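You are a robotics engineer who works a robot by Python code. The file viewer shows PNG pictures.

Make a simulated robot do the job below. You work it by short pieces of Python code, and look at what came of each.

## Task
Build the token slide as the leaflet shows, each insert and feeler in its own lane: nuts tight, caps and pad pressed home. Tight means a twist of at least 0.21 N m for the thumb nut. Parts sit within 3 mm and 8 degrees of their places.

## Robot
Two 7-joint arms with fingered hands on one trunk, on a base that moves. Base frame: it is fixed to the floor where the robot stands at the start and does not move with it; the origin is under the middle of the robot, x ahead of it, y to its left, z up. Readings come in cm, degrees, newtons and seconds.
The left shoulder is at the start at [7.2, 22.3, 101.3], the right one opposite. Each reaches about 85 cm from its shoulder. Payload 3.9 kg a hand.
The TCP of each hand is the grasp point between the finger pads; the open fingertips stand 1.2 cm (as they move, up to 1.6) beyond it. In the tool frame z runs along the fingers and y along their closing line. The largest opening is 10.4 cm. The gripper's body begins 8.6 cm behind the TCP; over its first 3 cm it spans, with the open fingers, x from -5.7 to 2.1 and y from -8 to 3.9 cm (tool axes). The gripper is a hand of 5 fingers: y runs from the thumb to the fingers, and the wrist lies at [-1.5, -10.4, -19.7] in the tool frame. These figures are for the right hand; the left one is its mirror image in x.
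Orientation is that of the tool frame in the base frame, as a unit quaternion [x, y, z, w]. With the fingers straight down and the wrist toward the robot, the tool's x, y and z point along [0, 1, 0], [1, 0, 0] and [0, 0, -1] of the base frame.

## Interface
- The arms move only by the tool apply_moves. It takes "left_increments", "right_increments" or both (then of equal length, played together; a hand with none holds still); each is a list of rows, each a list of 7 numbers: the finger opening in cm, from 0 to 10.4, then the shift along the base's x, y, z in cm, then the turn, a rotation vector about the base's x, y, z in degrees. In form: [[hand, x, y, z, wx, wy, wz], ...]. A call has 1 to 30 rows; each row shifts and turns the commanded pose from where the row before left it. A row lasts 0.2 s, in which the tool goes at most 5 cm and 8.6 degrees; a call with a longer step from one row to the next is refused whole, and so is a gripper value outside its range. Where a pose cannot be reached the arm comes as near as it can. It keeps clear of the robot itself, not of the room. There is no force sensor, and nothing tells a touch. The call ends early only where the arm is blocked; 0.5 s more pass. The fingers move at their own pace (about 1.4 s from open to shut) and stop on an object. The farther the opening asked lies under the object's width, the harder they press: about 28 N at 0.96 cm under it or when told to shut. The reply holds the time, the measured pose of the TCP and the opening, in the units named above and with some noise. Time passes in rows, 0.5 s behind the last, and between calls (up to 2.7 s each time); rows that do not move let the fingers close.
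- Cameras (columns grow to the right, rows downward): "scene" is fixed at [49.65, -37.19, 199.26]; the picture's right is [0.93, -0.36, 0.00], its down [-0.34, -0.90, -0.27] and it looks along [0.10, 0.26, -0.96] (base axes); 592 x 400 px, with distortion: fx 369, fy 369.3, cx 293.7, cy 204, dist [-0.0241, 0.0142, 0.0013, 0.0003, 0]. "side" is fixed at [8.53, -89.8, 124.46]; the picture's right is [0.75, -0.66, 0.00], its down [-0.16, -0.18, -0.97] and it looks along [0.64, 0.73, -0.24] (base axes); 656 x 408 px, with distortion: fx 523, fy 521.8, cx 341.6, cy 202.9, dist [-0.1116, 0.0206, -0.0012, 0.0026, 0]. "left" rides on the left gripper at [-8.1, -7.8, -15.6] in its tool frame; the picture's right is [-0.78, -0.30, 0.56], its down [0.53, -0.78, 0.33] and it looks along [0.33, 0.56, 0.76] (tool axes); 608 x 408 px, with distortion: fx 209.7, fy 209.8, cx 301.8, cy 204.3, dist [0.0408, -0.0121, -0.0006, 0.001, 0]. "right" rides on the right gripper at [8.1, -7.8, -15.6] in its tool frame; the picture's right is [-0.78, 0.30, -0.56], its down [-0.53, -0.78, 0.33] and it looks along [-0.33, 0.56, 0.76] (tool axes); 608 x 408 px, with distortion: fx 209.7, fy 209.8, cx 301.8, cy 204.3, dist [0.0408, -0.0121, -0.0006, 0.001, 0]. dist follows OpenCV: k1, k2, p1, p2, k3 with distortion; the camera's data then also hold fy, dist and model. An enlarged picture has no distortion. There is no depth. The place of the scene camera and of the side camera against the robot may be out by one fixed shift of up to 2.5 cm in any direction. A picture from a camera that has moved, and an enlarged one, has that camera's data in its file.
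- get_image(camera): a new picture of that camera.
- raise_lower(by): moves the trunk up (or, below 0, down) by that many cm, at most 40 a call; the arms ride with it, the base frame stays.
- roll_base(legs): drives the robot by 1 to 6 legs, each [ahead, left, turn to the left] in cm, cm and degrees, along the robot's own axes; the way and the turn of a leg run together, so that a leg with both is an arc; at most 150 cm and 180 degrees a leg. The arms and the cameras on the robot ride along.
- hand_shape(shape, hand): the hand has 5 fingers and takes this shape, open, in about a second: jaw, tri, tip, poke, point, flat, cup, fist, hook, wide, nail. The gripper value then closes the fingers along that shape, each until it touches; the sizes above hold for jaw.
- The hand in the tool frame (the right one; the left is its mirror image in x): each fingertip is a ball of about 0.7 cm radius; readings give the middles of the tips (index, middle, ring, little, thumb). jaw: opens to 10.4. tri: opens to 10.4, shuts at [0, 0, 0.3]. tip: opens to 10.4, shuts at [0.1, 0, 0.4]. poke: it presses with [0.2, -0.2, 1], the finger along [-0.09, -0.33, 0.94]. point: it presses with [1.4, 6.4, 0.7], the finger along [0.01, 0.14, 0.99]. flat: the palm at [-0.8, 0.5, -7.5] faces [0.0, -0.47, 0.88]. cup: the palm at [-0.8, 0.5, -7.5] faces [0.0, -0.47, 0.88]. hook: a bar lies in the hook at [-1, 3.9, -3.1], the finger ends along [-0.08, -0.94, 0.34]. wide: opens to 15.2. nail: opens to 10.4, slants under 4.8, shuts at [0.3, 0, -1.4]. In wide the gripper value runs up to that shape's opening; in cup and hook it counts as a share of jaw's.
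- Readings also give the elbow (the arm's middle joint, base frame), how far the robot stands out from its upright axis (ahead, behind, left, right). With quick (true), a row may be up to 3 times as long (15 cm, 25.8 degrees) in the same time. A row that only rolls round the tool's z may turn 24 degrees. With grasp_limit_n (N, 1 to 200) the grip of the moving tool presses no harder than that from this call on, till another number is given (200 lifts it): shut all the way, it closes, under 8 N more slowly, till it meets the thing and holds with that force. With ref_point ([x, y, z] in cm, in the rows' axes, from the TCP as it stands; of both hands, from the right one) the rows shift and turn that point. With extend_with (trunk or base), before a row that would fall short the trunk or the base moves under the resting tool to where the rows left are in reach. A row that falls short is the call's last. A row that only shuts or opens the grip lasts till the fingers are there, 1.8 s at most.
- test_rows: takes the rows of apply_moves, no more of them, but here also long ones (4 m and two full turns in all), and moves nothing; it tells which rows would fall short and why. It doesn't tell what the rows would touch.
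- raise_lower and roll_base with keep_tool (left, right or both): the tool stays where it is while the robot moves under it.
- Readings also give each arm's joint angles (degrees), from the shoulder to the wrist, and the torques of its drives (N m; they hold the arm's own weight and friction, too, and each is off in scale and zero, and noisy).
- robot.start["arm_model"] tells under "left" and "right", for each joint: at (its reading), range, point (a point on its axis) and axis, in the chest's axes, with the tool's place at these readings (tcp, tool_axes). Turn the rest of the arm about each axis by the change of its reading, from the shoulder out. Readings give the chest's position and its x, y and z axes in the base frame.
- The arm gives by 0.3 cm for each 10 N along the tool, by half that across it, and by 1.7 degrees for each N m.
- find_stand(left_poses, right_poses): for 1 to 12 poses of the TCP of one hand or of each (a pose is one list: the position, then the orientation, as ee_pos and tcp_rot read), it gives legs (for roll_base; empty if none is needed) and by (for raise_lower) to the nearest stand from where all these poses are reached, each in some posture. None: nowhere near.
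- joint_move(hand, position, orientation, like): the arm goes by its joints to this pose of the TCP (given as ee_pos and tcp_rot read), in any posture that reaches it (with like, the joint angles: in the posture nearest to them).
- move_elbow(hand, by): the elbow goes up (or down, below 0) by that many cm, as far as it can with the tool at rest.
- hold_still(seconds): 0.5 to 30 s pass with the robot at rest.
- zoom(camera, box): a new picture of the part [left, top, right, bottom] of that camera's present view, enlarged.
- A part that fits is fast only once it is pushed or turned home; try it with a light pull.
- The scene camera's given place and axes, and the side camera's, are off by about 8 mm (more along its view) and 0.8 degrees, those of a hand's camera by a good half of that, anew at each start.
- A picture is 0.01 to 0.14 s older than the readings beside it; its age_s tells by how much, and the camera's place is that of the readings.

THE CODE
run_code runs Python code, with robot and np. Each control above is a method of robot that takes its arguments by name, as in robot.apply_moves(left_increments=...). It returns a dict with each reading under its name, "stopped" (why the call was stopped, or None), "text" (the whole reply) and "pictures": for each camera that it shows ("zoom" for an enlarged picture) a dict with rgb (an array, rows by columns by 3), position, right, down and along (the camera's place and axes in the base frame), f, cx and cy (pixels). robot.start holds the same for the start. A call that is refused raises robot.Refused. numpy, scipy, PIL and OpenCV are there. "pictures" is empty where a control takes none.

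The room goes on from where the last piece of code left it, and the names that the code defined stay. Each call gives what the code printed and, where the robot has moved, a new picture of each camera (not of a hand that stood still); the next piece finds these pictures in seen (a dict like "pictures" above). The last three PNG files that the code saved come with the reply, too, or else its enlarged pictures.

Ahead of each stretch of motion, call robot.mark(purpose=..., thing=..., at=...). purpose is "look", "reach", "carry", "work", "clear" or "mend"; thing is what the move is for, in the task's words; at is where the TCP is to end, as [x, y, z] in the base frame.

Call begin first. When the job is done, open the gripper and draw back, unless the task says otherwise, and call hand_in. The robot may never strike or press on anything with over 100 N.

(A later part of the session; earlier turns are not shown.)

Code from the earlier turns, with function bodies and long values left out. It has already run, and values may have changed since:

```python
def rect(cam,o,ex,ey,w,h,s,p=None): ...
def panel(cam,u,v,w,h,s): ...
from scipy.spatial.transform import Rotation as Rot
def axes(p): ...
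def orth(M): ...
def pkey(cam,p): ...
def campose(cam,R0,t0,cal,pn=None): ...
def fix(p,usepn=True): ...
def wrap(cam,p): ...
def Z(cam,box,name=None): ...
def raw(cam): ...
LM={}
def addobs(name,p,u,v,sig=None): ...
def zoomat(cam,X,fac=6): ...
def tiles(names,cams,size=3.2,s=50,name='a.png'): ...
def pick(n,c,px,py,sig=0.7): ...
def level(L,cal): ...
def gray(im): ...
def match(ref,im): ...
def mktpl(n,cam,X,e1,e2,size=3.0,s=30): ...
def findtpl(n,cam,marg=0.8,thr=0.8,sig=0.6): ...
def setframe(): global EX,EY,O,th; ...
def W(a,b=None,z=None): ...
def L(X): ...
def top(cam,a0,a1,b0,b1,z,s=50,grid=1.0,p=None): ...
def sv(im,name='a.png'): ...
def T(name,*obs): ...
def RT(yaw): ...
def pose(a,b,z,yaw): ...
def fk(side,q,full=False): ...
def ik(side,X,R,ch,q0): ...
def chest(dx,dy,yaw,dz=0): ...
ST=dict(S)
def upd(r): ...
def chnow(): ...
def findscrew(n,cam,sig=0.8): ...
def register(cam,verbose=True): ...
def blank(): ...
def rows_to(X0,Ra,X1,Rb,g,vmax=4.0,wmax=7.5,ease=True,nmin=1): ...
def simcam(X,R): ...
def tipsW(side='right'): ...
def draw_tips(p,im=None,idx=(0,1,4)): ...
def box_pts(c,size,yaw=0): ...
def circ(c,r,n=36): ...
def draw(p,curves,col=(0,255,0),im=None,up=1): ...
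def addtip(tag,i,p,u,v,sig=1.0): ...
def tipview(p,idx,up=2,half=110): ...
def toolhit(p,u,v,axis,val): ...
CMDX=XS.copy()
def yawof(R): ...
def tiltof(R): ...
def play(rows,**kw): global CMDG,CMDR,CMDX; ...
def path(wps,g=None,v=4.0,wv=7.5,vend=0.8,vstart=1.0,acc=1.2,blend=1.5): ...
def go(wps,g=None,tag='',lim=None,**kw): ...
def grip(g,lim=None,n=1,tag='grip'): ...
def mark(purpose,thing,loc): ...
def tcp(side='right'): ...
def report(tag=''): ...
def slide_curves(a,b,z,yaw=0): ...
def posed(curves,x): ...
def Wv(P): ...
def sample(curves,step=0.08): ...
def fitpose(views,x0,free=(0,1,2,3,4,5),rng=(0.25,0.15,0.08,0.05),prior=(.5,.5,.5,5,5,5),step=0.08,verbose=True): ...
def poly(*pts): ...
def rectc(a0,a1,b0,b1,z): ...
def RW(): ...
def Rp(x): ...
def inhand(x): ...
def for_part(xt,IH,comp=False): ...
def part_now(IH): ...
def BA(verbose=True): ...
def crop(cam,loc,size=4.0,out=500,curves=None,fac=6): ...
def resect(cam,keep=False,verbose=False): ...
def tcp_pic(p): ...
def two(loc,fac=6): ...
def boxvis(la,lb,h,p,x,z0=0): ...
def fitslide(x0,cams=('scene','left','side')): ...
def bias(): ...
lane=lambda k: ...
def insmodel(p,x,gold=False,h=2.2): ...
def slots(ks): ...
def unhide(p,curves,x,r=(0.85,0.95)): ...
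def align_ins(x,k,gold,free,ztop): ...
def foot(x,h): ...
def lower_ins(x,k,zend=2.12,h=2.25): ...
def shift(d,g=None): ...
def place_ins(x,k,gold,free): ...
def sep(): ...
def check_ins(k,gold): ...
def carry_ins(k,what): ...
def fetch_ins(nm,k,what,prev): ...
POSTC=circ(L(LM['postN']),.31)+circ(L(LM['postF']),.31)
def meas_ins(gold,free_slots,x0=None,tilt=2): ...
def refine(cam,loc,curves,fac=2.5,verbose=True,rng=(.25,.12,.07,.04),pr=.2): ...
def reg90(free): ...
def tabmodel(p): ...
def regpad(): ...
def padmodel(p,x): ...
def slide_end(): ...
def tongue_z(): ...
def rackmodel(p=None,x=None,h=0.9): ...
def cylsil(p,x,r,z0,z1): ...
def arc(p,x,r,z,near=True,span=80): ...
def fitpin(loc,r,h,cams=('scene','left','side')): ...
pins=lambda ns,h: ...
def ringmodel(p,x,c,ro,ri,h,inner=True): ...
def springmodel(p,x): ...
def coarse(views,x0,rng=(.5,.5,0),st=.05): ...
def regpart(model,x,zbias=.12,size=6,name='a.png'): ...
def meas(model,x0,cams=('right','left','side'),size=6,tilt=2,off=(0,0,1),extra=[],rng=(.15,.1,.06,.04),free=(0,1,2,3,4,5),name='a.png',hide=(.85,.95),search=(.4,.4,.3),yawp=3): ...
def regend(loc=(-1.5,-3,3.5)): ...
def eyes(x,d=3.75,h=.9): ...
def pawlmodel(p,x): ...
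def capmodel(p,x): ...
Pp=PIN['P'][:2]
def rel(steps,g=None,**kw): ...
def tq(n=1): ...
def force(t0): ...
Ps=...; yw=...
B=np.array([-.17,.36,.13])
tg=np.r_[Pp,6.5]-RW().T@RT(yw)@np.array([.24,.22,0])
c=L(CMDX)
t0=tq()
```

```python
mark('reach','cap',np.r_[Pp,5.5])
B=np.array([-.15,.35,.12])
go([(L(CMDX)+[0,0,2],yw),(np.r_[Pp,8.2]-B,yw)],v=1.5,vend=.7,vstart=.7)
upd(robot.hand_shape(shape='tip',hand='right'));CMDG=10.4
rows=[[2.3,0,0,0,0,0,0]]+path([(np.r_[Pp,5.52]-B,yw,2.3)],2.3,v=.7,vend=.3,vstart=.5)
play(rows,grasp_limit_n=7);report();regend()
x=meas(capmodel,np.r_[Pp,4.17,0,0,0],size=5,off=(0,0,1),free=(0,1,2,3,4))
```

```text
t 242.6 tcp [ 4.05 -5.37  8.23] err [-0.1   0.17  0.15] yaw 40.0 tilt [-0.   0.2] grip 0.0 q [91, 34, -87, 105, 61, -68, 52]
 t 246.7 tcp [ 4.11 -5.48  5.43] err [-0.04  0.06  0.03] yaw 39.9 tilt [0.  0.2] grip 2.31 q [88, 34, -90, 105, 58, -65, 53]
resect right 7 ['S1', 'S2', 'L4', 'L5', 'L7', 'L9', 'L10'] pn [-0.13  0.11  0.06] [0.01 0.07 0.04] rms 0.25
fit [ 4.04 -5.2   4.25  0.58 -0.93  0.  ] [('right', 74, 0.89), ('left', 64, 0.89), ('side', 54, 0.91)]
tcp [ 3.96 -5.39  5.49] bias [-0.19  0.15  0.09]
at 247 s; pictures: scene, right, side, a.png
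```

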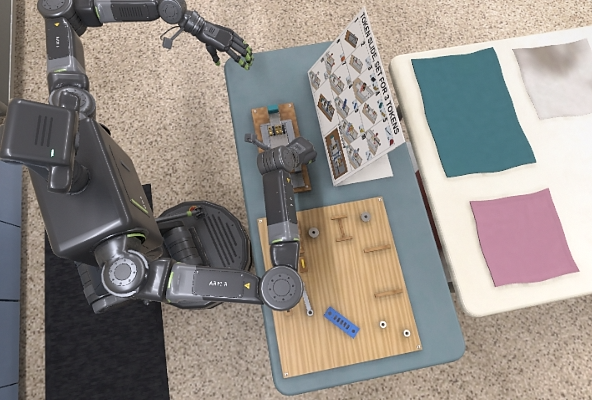

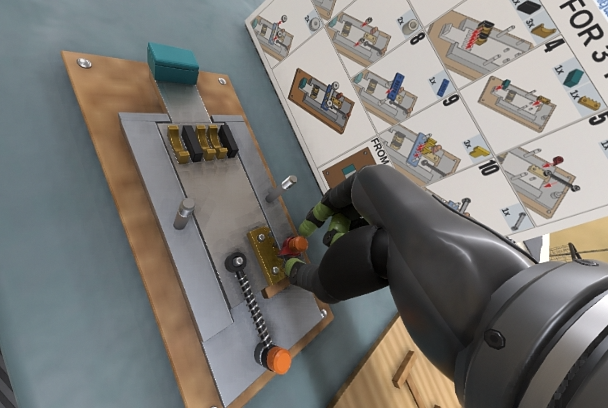

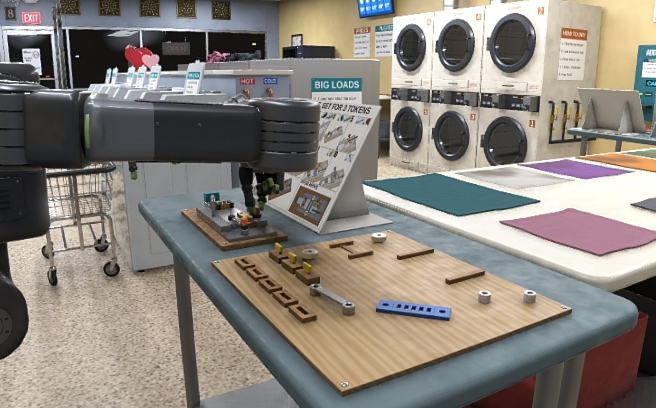

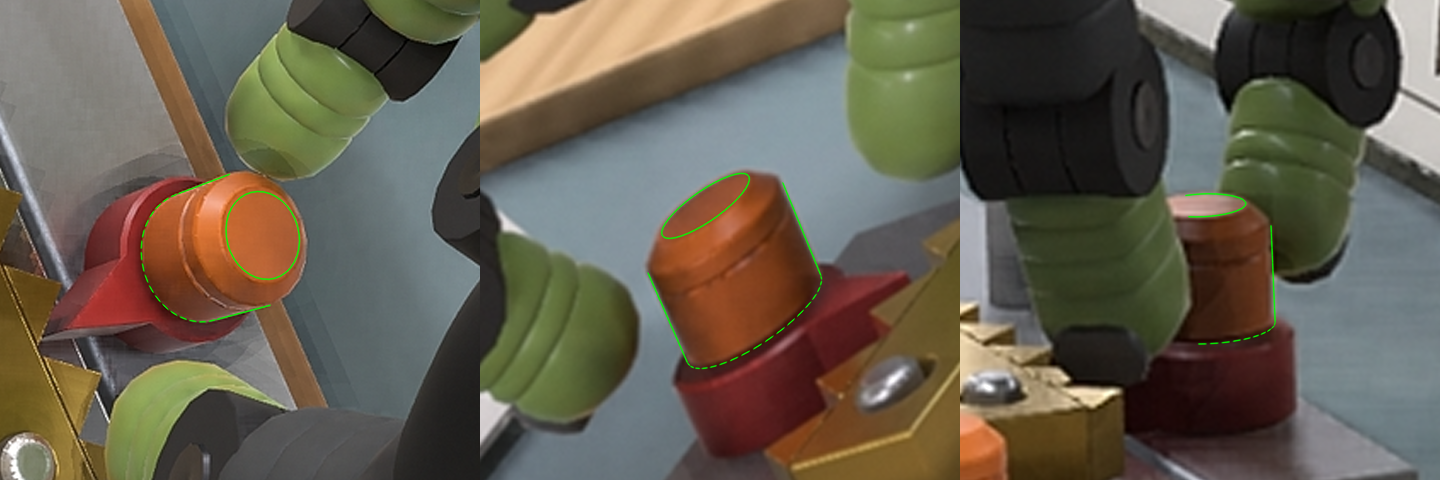

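```python
mark('work','cap',np.r_[Pp,6.0])
rel([(.04,.15,0)],g=0);t0=tq();print(sep())
rel([(0,0,.2),(0,0,.2),(0,0,.15)]);report();regend();print('F',force(t0),sep(),ST['right_fingertips'])
x=meas(capmodel,np.r_[Pp,4.4,0,0,0],size=5,off=(0,0,1),free=(0,1,2,3,4))
```

```text
1.31
 t 249.4 tcp [ 3.98 -5.16  5.96] err [-0.21  0.23  0.01] yaw 39.8 tilt [0.  0.3] grip 0.97 q [89, 34, -89, 105, 59, -66, 53]
resect right 7 ['S1', 'S2', 'L4', 'L5', 'L7', 'L9', 'L10'] pn [-0.01 -0.02  0.04] [0.06 0.   0.07] rms 0.22
F [-0.5 -0.7  1.1] 0.9899999999999998 [[0.02, 1.18, 0.33], [-0.78, -0.15, -5.84], [-2.53, -0.49, -6.46], [-3.73, -0.61, -7.05], [0.11, -1.21, 0.29]]
fit [ 3.96 -5.19  4.76  0.14  0.67  0.  ] [('right', 28, 0.96), ('left', 40, 0.9), ('side', 50, 0.94)]
tcp [ 3.97 -5.17  6.  ] bias [-0.22  0.21  0.05]
at 249 s; pictures: scene, right, side, a.png
```

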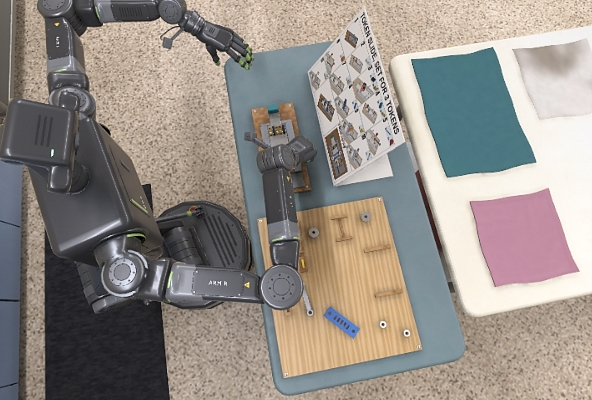

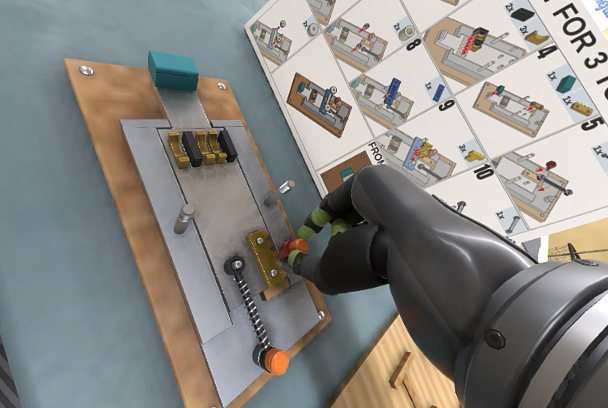

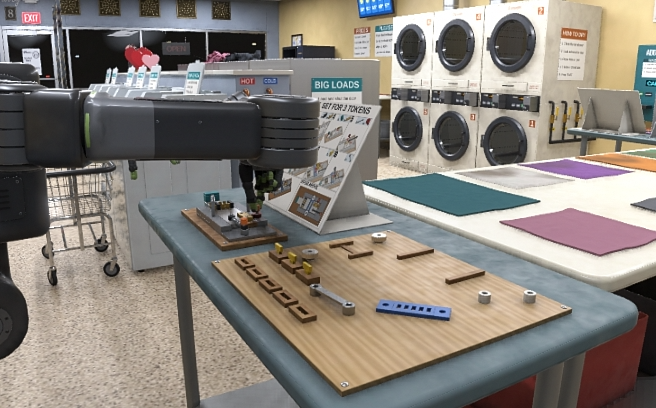

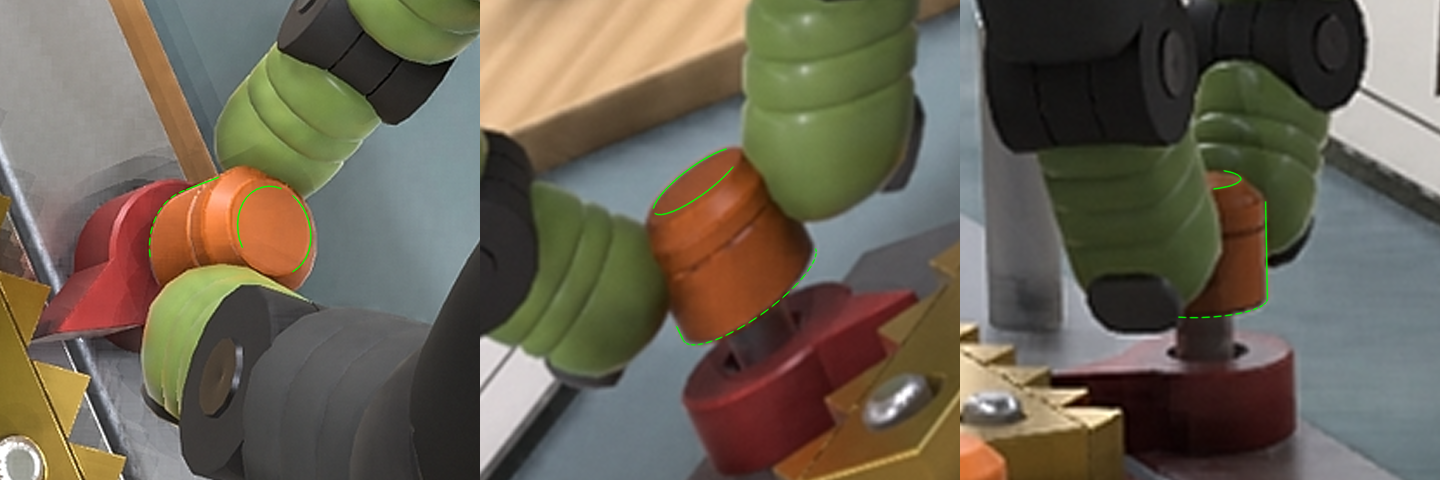

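```python
for i in range(3):
    regend()
    x=meas(capmodel,np.r_[Ps,4.2,0,0,0],size=4,off=(0,0,0.3),free=(0,1,2,3,4),cams=('right','left','side'))
```

```text
resect right 7 ['S1', 'S2', 'L4', 'L5', 'L7', 'L9', 'L10'] pn [-0.02 -0.01  0.04] [0.06 0.   0.06] rms 0.24
fit [ -1.4  -11.71   4.25   1.09   0.77   0.  ] [('right', 78, 0.96), ('left', 68, 1.0), ('side', 76, 0.68)]
tcp [ 3.97 -5.17  6.  ] bias [-0.22  0.21  0.05]
resect right 7 ['S1', 'S2', 'L4', 'L5', 'L7', 'L9', 'L10'] pn [-0.02 -0.01  0.04] [0.06 0.01 0.06] rms 0.24
fit [ -1.39 -11.71   4.25   0.99   0.56   0.  ] [('right', 82, 0.95), ('left', 66, 1.0), ('side', 82, 0.68)]
tcp [ 3.97 -5.17  6.  ] bias [-0.22  0.21  0.05]
resect right 7 ['S1', 'S2', 'L4', 'L5', 'L7', 'L9', 'L10'] pn [-0.02 -0.01  0.04] [0.06 0.01 0.06] rms 0.24
fit [ -1.39 -11.71   4.25   0.84   0.55   0.  ] [('right', 81, 0.93), ('left', 59, 0.97), ('side', 78, 0.72)]
tcp [ 3.97 -5.17  6.  ] bias [-0.22  0.21  0.05]
at 249 s; pictures: a.png
```

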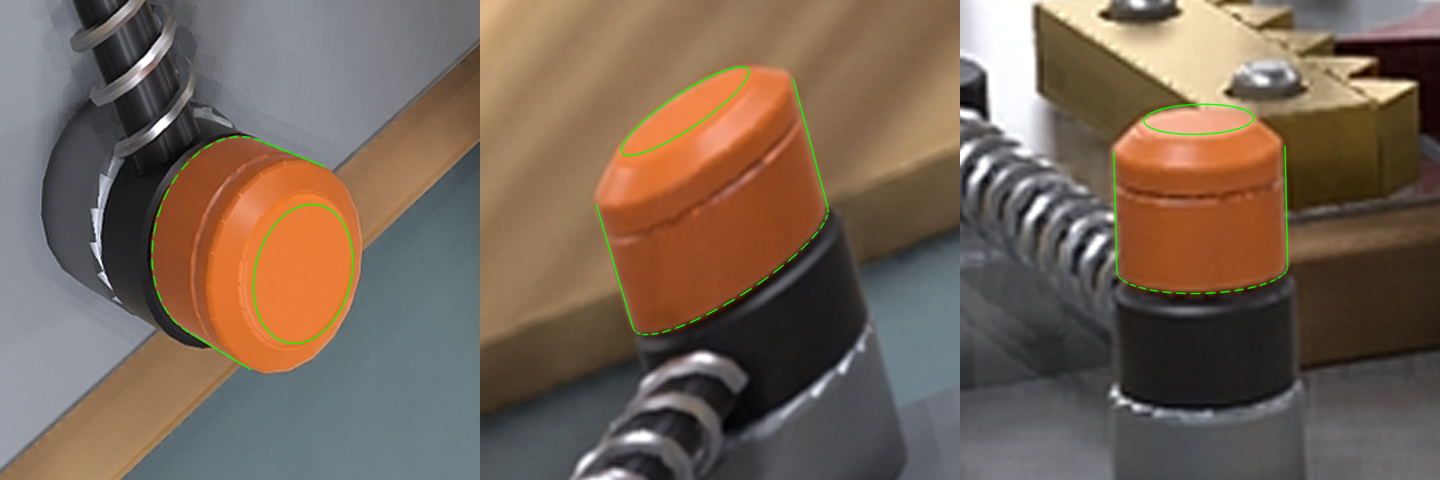

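```python
mark('mend','cap',np.r_[Pp,5.3]);t0=tq()
rel([(.04,.02,-.15),(0,0,-.2),(0,0,-.2),(0,0,-.2),(0,0,-.2),(0,0,-.2)],grasp_limit_n=22);report();regend();print('F',force(t0),sep(),ST['right_fingertips'])
x=meas(capmodel,np.r_[Pp,4.2,0,0,0],size=5,off=(0,0,1),free=(0,1,2,3,4))
```

```text
t 251.1 tcp [ 4.17 -5.1   5.1 ] err [-0.06  0.26  0.3 ] yaw 40.0 tilt [-0.2  0.1] grip 0.85 q [88, 34, -89, 105, 57, -65, 53]
resect right 7 ['S1', 'S2', 'L4', 'L5', 'L7', 'L9', 'L10'] pn [-0.11 -0.05  0.18] [ 0.07 -0.04 -0.09] rms 0.22
F [-1.9 -4.   6.7] 0.48 [[0.16, 0.91, 0.32], [-0.79, -0.18, -5.84], [-2.54, -0.3, -6.59], [-3.64, -0.6, -7.11], [0.07, -0.97, 0.29]]
fit [ 4.05 -5.04  4.19  0.68 -0.28  0.  ] [('right', 16, 0.94), ('left', 21, 0.86), ('side', 21, 0.71)]
tcp [ 4.07 -5.17  5.29] bias [-0.16  0.19  0.49]
at 251 s; pictures: scene, right, side, a.png
```

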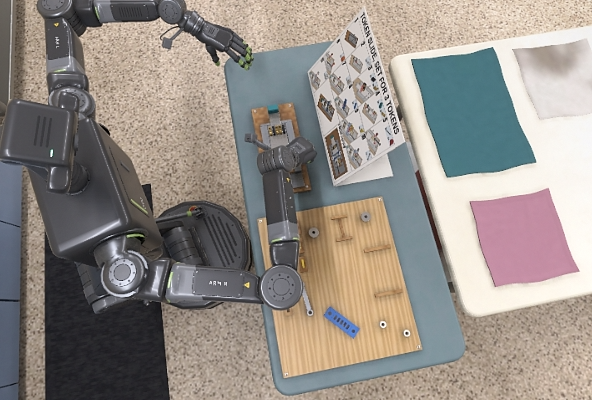

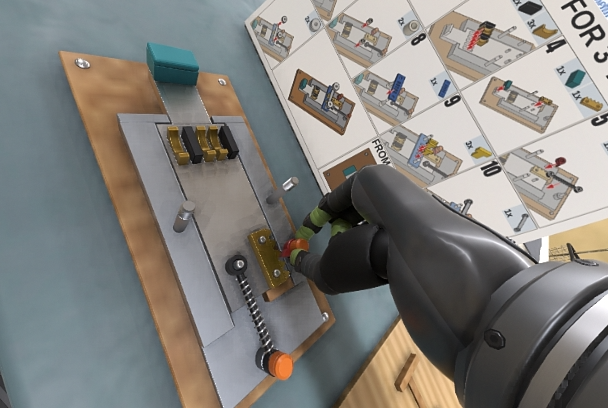

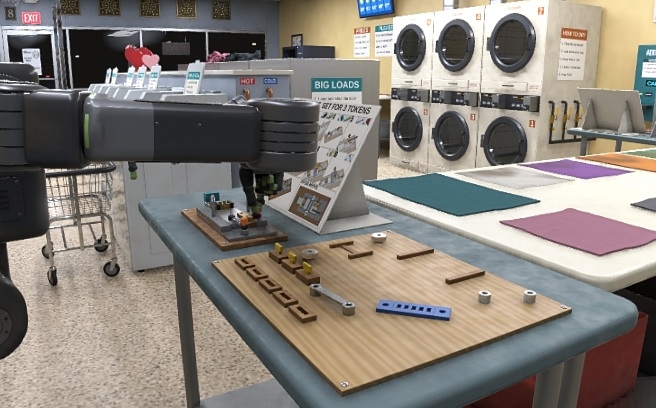

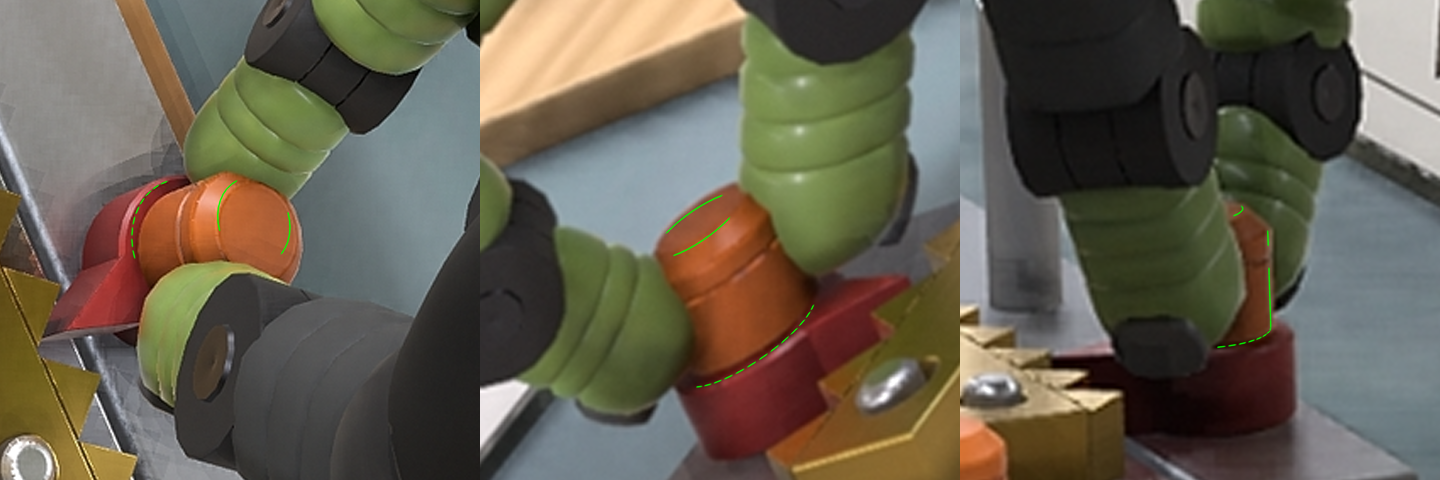

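```python
rel([(0,0,-.2),(0,0,-.15)]);print('F',force(t0),sep())
mark('clear','cap',np.r_[Pp,7])
rel([(0,0,.3),(0,0,.25)]+[(0,0,0)]*0)
play([[2.2,0,0,0,0,0,0]]*2)
rel([(0,0,.5),(0,0,.8)],g=2.2);report();regend()
x=meas(capmodel,np.r_[Pp,4.2,0,0,0],size=4,off=(0,0,0.3),free=(0,1,2,3,4))
```

```text
F [-0.7 -4.9 11.3] 0.5500000000000003
 t 255.5 tcp [ 3.92 -5.18  6.29] err [-0.31  0.18 -0.01] yaw 39.9 tilt [0.  0.2] grip 2.46 q [89, 34, -88, 105, 59, -66, 52]
resect right 7 ['S1', 'S2', 'L4', 'L5', 'L7', 'L9', 'L10'] pn [ 0.03 -0.04  0.07] [ 0.01  0.05 -0.05] rms 0.24
fit [ 4.02 -5.19  4.28  0.36 -1.31  0.  ] [('right', 68, 0.96), ('left', 66, 0.85), ('side', 60, 0.75)]
tcp [ 3.96 -5.22  6.36] bias [-0.27  0.15  0.06]
at 256 s; pictures: scene, right, side, a.png
```

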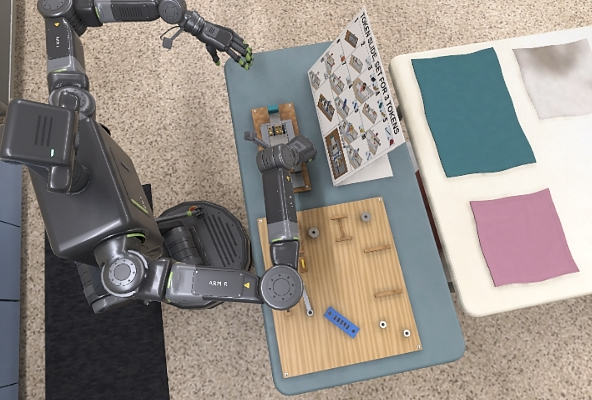

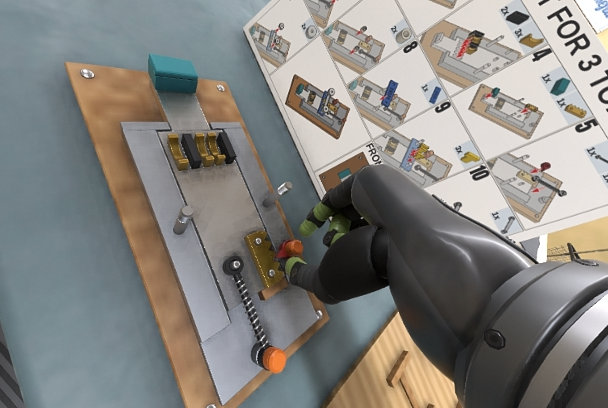

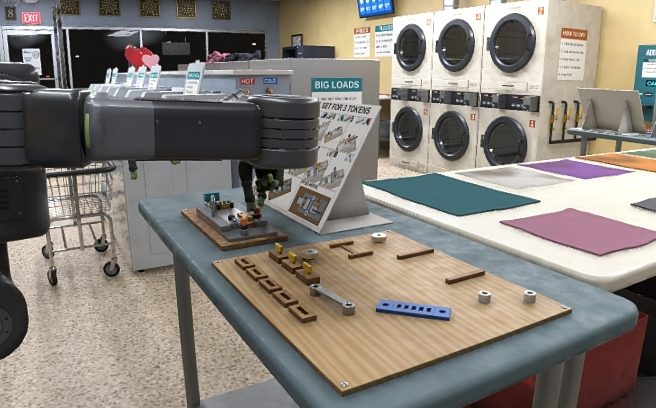

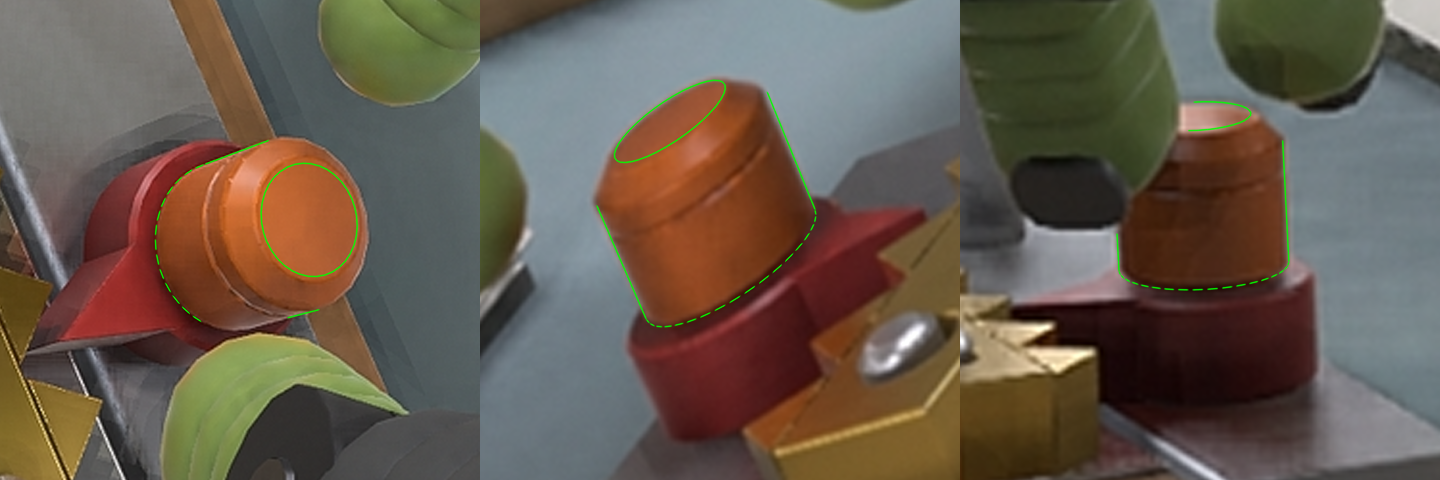

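```python
xp=meas(pawlmodel,np.r_[Pp,4.15,0,0,91],size=5,off=(0,0,0),free=(0,1,2,5),name='b.png',yawp=6)
X,R=tcp();c=L(X+R@np.array([0,0,-3]))
pc=[np.array([L(X+R@np.array([.4*np.cos(t),.4*np.sin(t),-3.6])) for t in np.linspace(0,6.28,20)]),np.array([L(X),L(X+R@np.array([0,0,-3.6]))])]
sv(np.hstack([crop('left',c,12,640,pc,fac=3),crop('side',c,12,640,pc,fac=5)]),'a.png')
SP={'sp1':np.array([18.66,-56.67,2.24,0,0,0]),'sp2':np.array([24.55,-60.15,2.24,0,0,0])}
for k in SP:
  for y_ in (-20,0,20,40):
    rows=path([(L(CMDX)+[0,-4,3],40),(SP[k][:3]+[0,3,4],y_),(SP[k][:3]+[0,0,0],y_)],2.8)
    print(k,y_,robot.test_rows(right_increments=rows)['text'][:150].split('\n')[0])
```

```text
fit [ 4.02 -5.18  4.19  0.    0.   93.17] [('right', 97, 0.87), ('left', 73, 0.82), ('side', 99, 0.81)]
tcp [ 3.96 -5.22  6.36] bias [-0.27  0.15  0.06]
sp1 -20 every row is in reach
sp1 0 every row is in reach
sp1 20 every row is in reach
sp1 40 every row is in reach
sp2 -20 every row is in reach
sp2 0 every row is in reach
sp2 20 every row is in reach
sp2 40 right hand would fall short: row 17, 18 (row 17: joint 4 at its end (1 is at the shoulder); short by 2.1 cm and 0.0 degrees; the last pose is in reach
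at 256 s; pictures: scene, side, b.png, a.png
```

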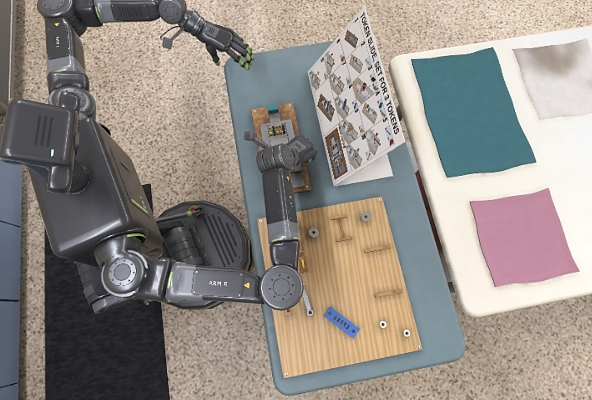

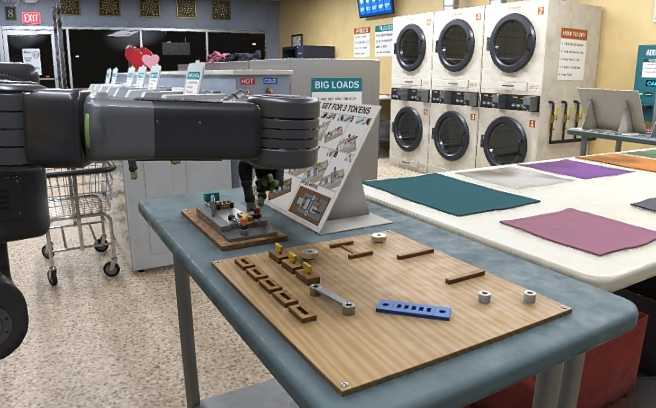

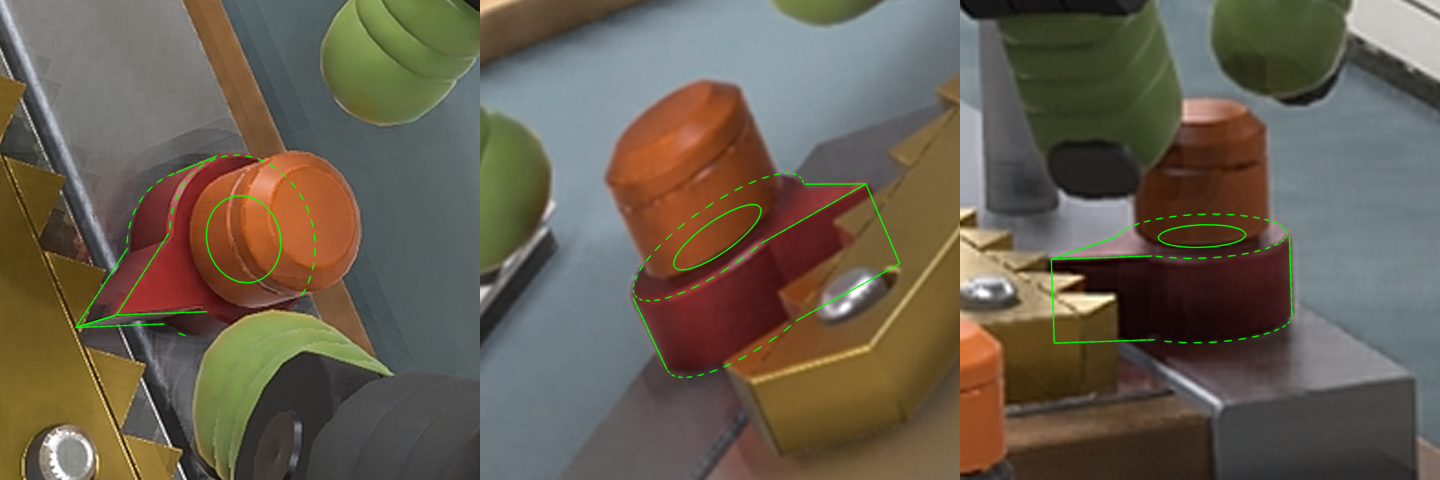

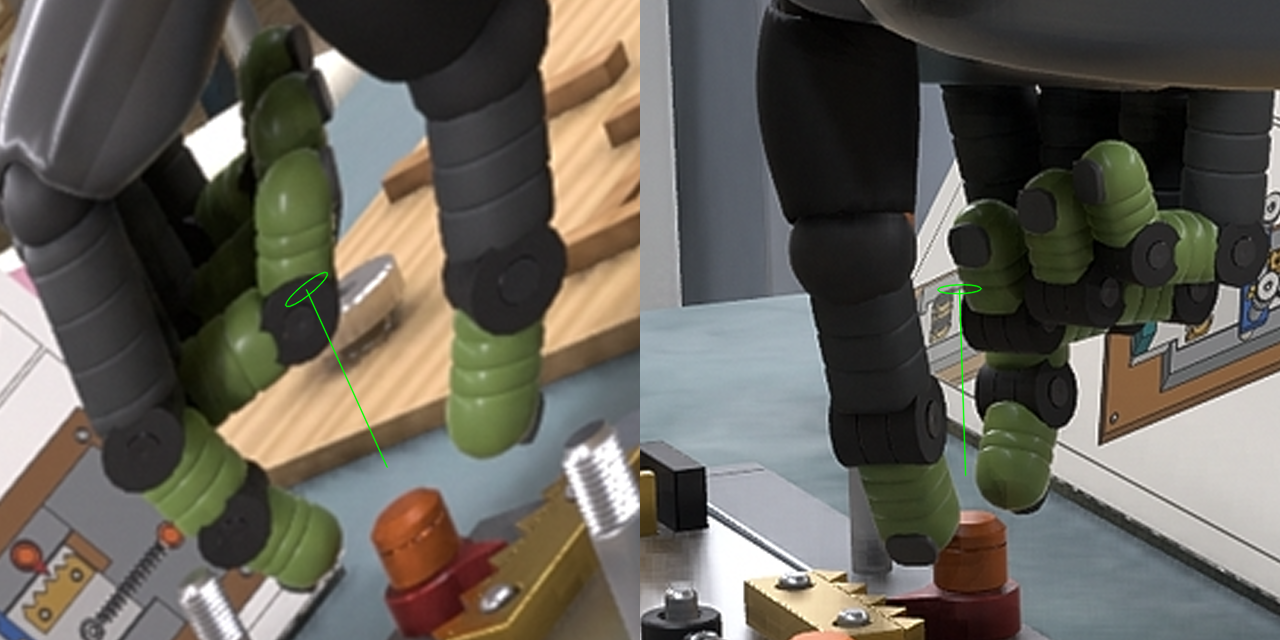

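```python
def spmodel(p,x): return ringmodel(p,x,np.array([0.,0.]),.9,.48,1.4)
def RTl(yaw,lean=10): return RT(yaw)@Rot.from_euler('y',lean,degrees=True).as_matrix()
def tcp_for(ball,R): return np.array(ball)-RW().T@R@np.array([.07,-.1,.33])
Rs=RTl(20);B=np.array([-.26,.19,.1])
s=SP['sp1'];tg=tcp_for((s[0],s[1],1.92),Rs);print(tg)
rows=path([(L(CMDX)+[0,0,1.2],40,2.4),(L(CMDX)+[.8,-5,2.2],35,2.7),(tg+[-.5,3,4.2]-B,Rs,2.7),(tg+[0,0,1.9]-B,Rs,2.7)],vend=.5,vstart=.8,blend=2)
t=robot.test_rows(right_increments=rows)['text'];print(t[:200])
if 'every row' in t:
    mark('reach','spacer',tg);play(rows,grasp_limit_n=8);report();B=regpart(spmodel,s,size=5)
```

```text
[ 18.797 -56.754   2.233]
every row is in reach
right fingertips at the last pose, as now bent (base frame): [[73.8, -50.7, 93.7], [71.9, -52.7, 98.5], [71.9, -54.6, 99.0], [72.0, -55.8, 99.5], [70.2, -51.4, 93.7]]
 t 260.1 tcp [ 18.87 -56.67   3.87] err [-0.18  0.28 -0.16] yaw 19.9 tilt [ 3.3 -9.3] grip 2.78 q [79, 72, -80, 54, 114, -56, -29]
fit [ 18.83 -56.54   2.24   0.     0.     0.  ] [('right', 92, 0.88)]
tcp [ 18.7  -56.8    4.07] bias [-0.36  0.15  0.03] [-0.12, 1.99, 0.43] [-0.06, -2.15, 0.28]
at 260 s; pictures: scene, right, side, a.png
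```

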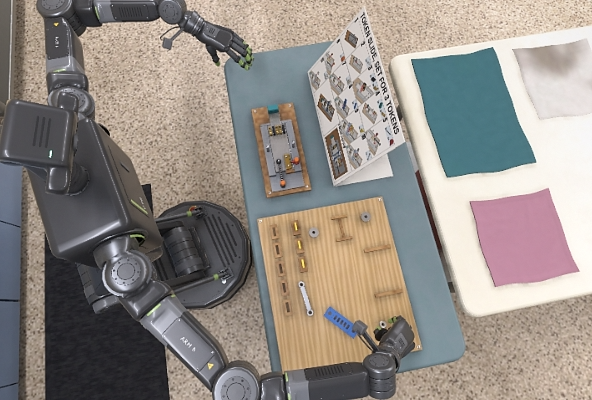

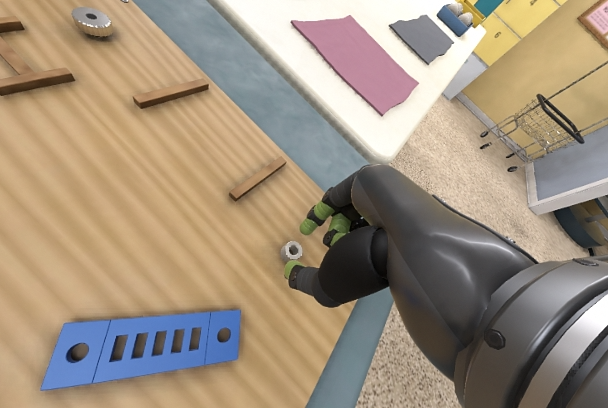

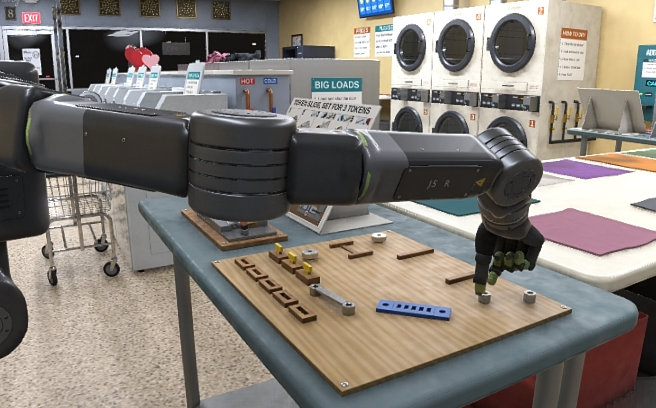

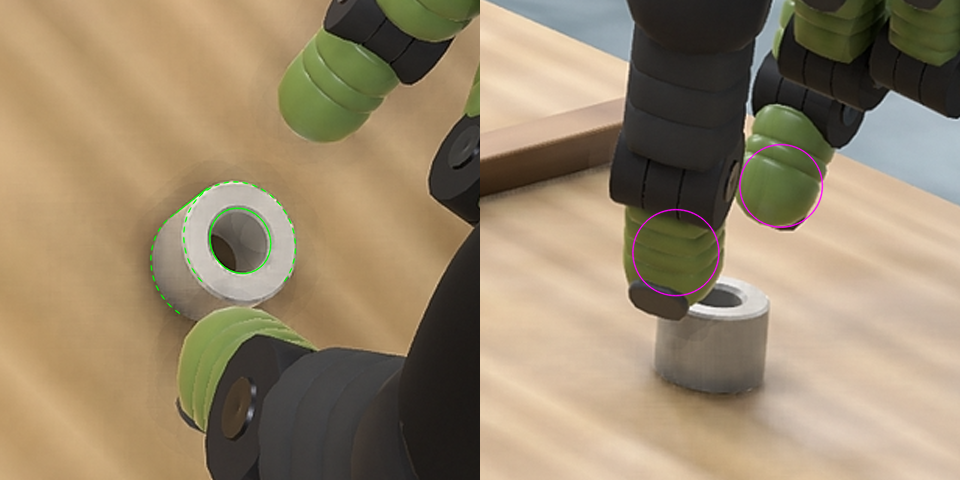

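```python
go([(tg-B,Rs,2.6)],v=.7,vend=.3,vstart=.5)
grip(0,lim=8);print('sep',sep())
print(POSTC if not isinstance(POSTC,list) else len(POSTC), L(LM['postN']), L(LM['postF']) if 'postF' in LM else LM.keys())
if 1.1<sep()<1.7:
    PF=np.array([3.99,0]);B=np.array([-.17,.33,.1]);tg=tcp_for(np.r_[PF,8.6+1.07],Rs)
    mark('carry','spacer',tcp_for(np.r_[PF,4.4],Rs))
    go([(L(CMDX)+[0,0,4],Rs),(tg+[1,-7,1.2]-B,Rs),(tg-B+[0,0,.8],Rs),(tg-B,Rs)],vend=.4,blend=3)
    regend()
    x=meas(spmodel,np.r_[PF,10,0,0,0],size=5,off=(0,0,-1.4),free=(0,1,2,3,4),extra=circ((*PF,8.09),.31))
```

```text
t 261.3 tcp [ 18.97 -56.62   2.21] err [-0.19  0.28  0.01] yaw 19.9 tilt [ 3.4 -9.3] grip 2.61 q [76, 72, -79, 53, 116, -55, -30]
grip t 262.6 tcp [ 18.96 -56.66   2.23] err [-0.2   0.24  0.03] yaw 19.9 tilt [ 3.4 -9.3] grip 1.44 q [76, 72, -79, 53, 116, -55, -30]
  tips [[0.13, 1.23, 0.38], [-0.85, -0.34, -5.29], [-2.45, -0.72, -6.01], [-3.62, -0.79, -6.6], [-0.06, -1.48, 0.32]]
sep 1.31
2 [-3.99   0.007  8.087] [ 3.99  -0.007  8.093]
 t 267.6 tcp [4.16 0.03 9.76] err [-0.14  0.44 -0.12] yaw 19.9 tilt [ 3.4 -9.3] grip 1.35 q [92, 26, -88, 101, 58, -72, 78]
resect right 8 ['S1', 'S2', 'L4', 'L5', 'L6', 'L7', 'L9', 'L10'] pn [-0.07 -0.06  0.05] [-0.09 -0.04 -0.  ] rms 0.30
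fit [3.94 0.07 9.88 0.22 0.08 0.  ] [('right', 85, 0.84), ('left', 55, 0.82), ('side', 76, 0.91)]
tcp [ 4.1  -0.04  9.81] bias [-0.19  0.37 -0.07]
at 268 s; pictures: scene, right, side, a.png
```

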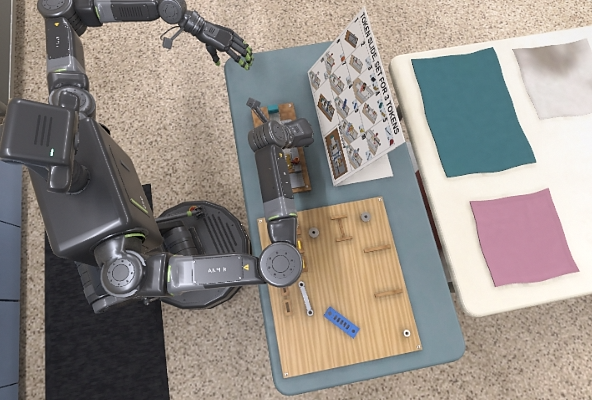

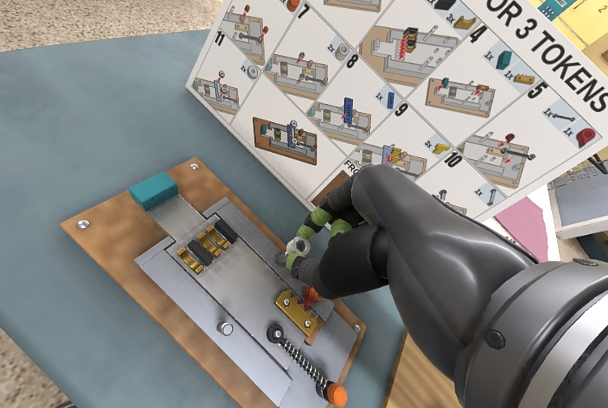

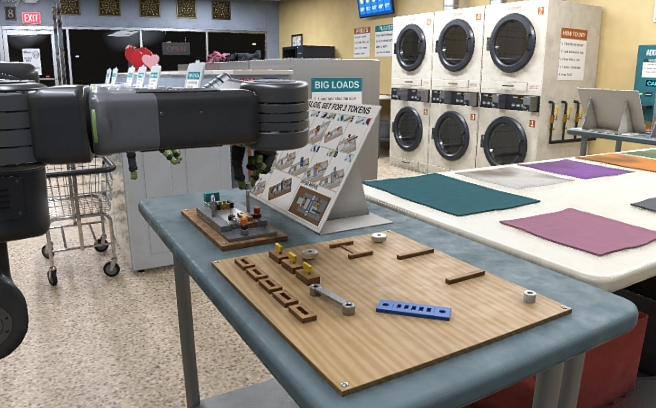

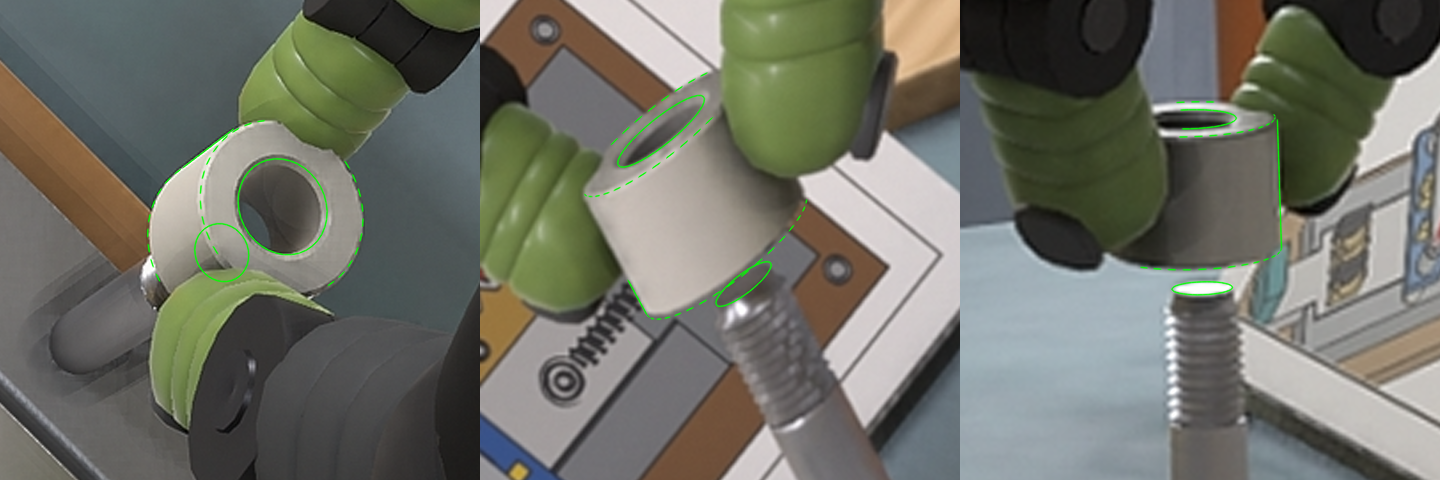

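```python
t0=tq()
rel([(.05,-.07,-.15),(0,0,-.2),(0,0,-.25),(0,0,-.3),(0,0,-.3)]);report();regend()
x=meas(spmodel,np.r_[PF,8.75,0,0,0],size=5,off=(0,0,-1.0),free=(0,1,2,3,4));print('F',force(t0),sep())
```

```text
t 268.9 tcp [ 4.03 -0.17  8.77] err [-0.31  0.31  0.08] yaw 19.9 tilt [ 3.5 -9.2] grip 1.35 q [91, 26, -88, 101, 56, -72, 78]
resect right 7 ['S1', 'S2', 'L5', 'L7', 'L8', 'L9', 'L10'] pn [ 0.01 -0.03  0.08] [ 0.08 -0.09 -0.05] rms 0.32
fit [ 3.95 -0.06  8.91  2.01  0.96  0.  ] [('right', 100, 0.87), ('left', 50, 0.88), ('side', 72, 0.79)]
tcp [ 4.05 -0.2   8.84] bias [-0.3   0.29  0.16]
F [ 1.9  1.3 -0.2] 1.3400000000000003
at 269 s; pictures: scene, right, side, a.png
```

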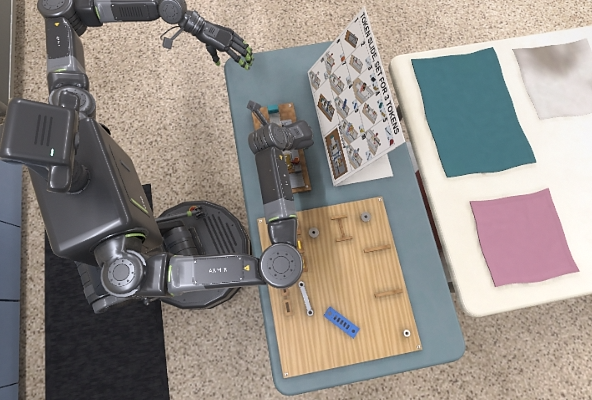

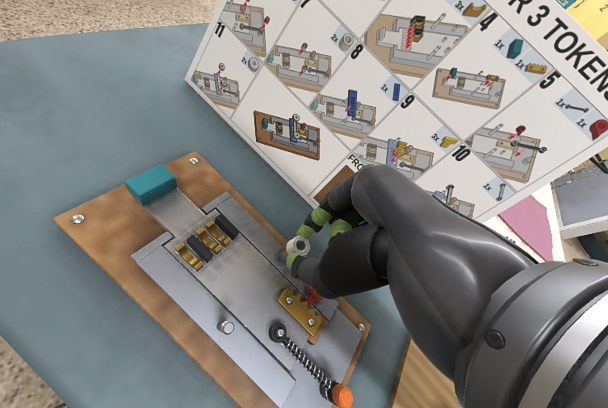

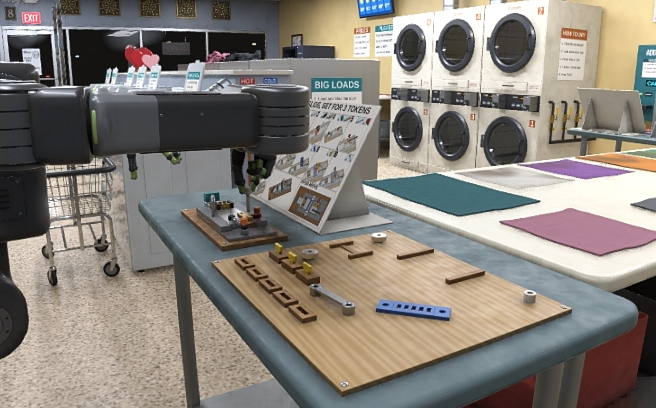

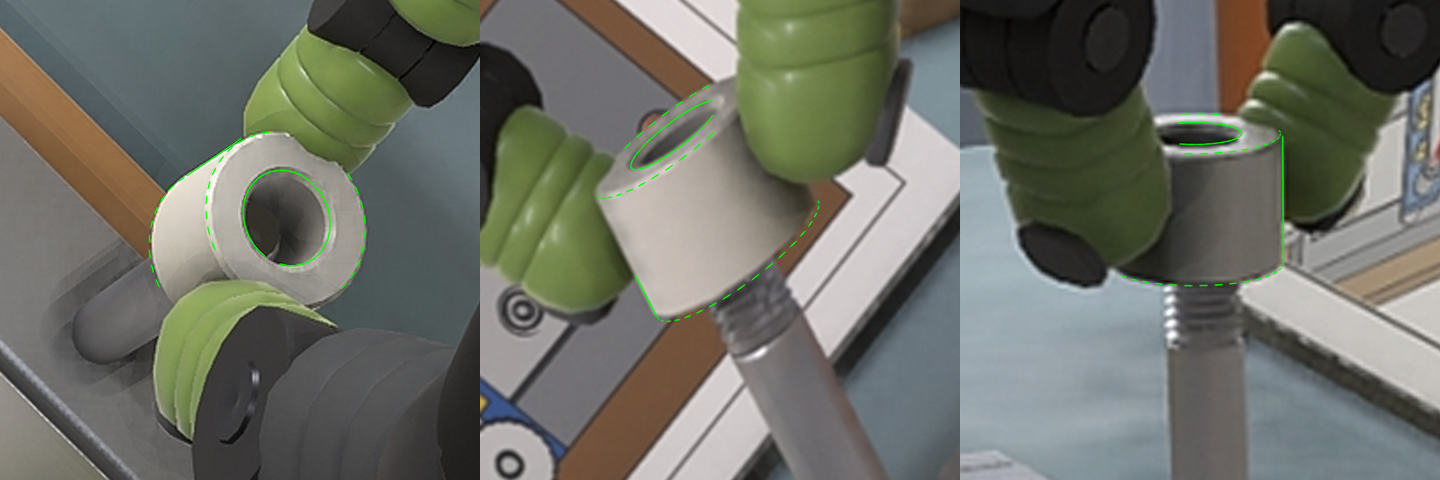

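```python
go([(L(CMDX)+[.06,.04,-4.15],Rs)],v=.8,vend=.25,vstart=.4,acc=.25);regend()
x=meas(spmodel,np.r_[PF,4.72,0,0,0],size=8,off=(0,0,1.0),free=(0,1,2,3,4));print('F',force(t0),sep())
```

```text
t 270.8 tcp [ 4.41 -0.31  4.64] err [0.   0.13 0.11] yaw 20.0 tilt [ 3.4 -9.3] grip 1.34 q [88, 26, -91, 100, 52, -68, 80]
resect right 6 ['S1', 'S2', 'L7', 'L8', 'L9', 'L10'] pn [-0.15  0.1   0.07] [-0.06  0.04  0.03] rms 0.33
fit [ 4.03 -0.03  4.81  0.63 -0.62  0.  ] [('right', 83, 0.72), ('left', 54, 0.65), ('side', 62, 0.81)]
tcp [ 4.25 -0.24  4.71] bias [-0.16  0.2   0.18]
F [-1.3  1.3  0.3] 1.35
at 271 s; pictures: scene, right, side, a.png
```

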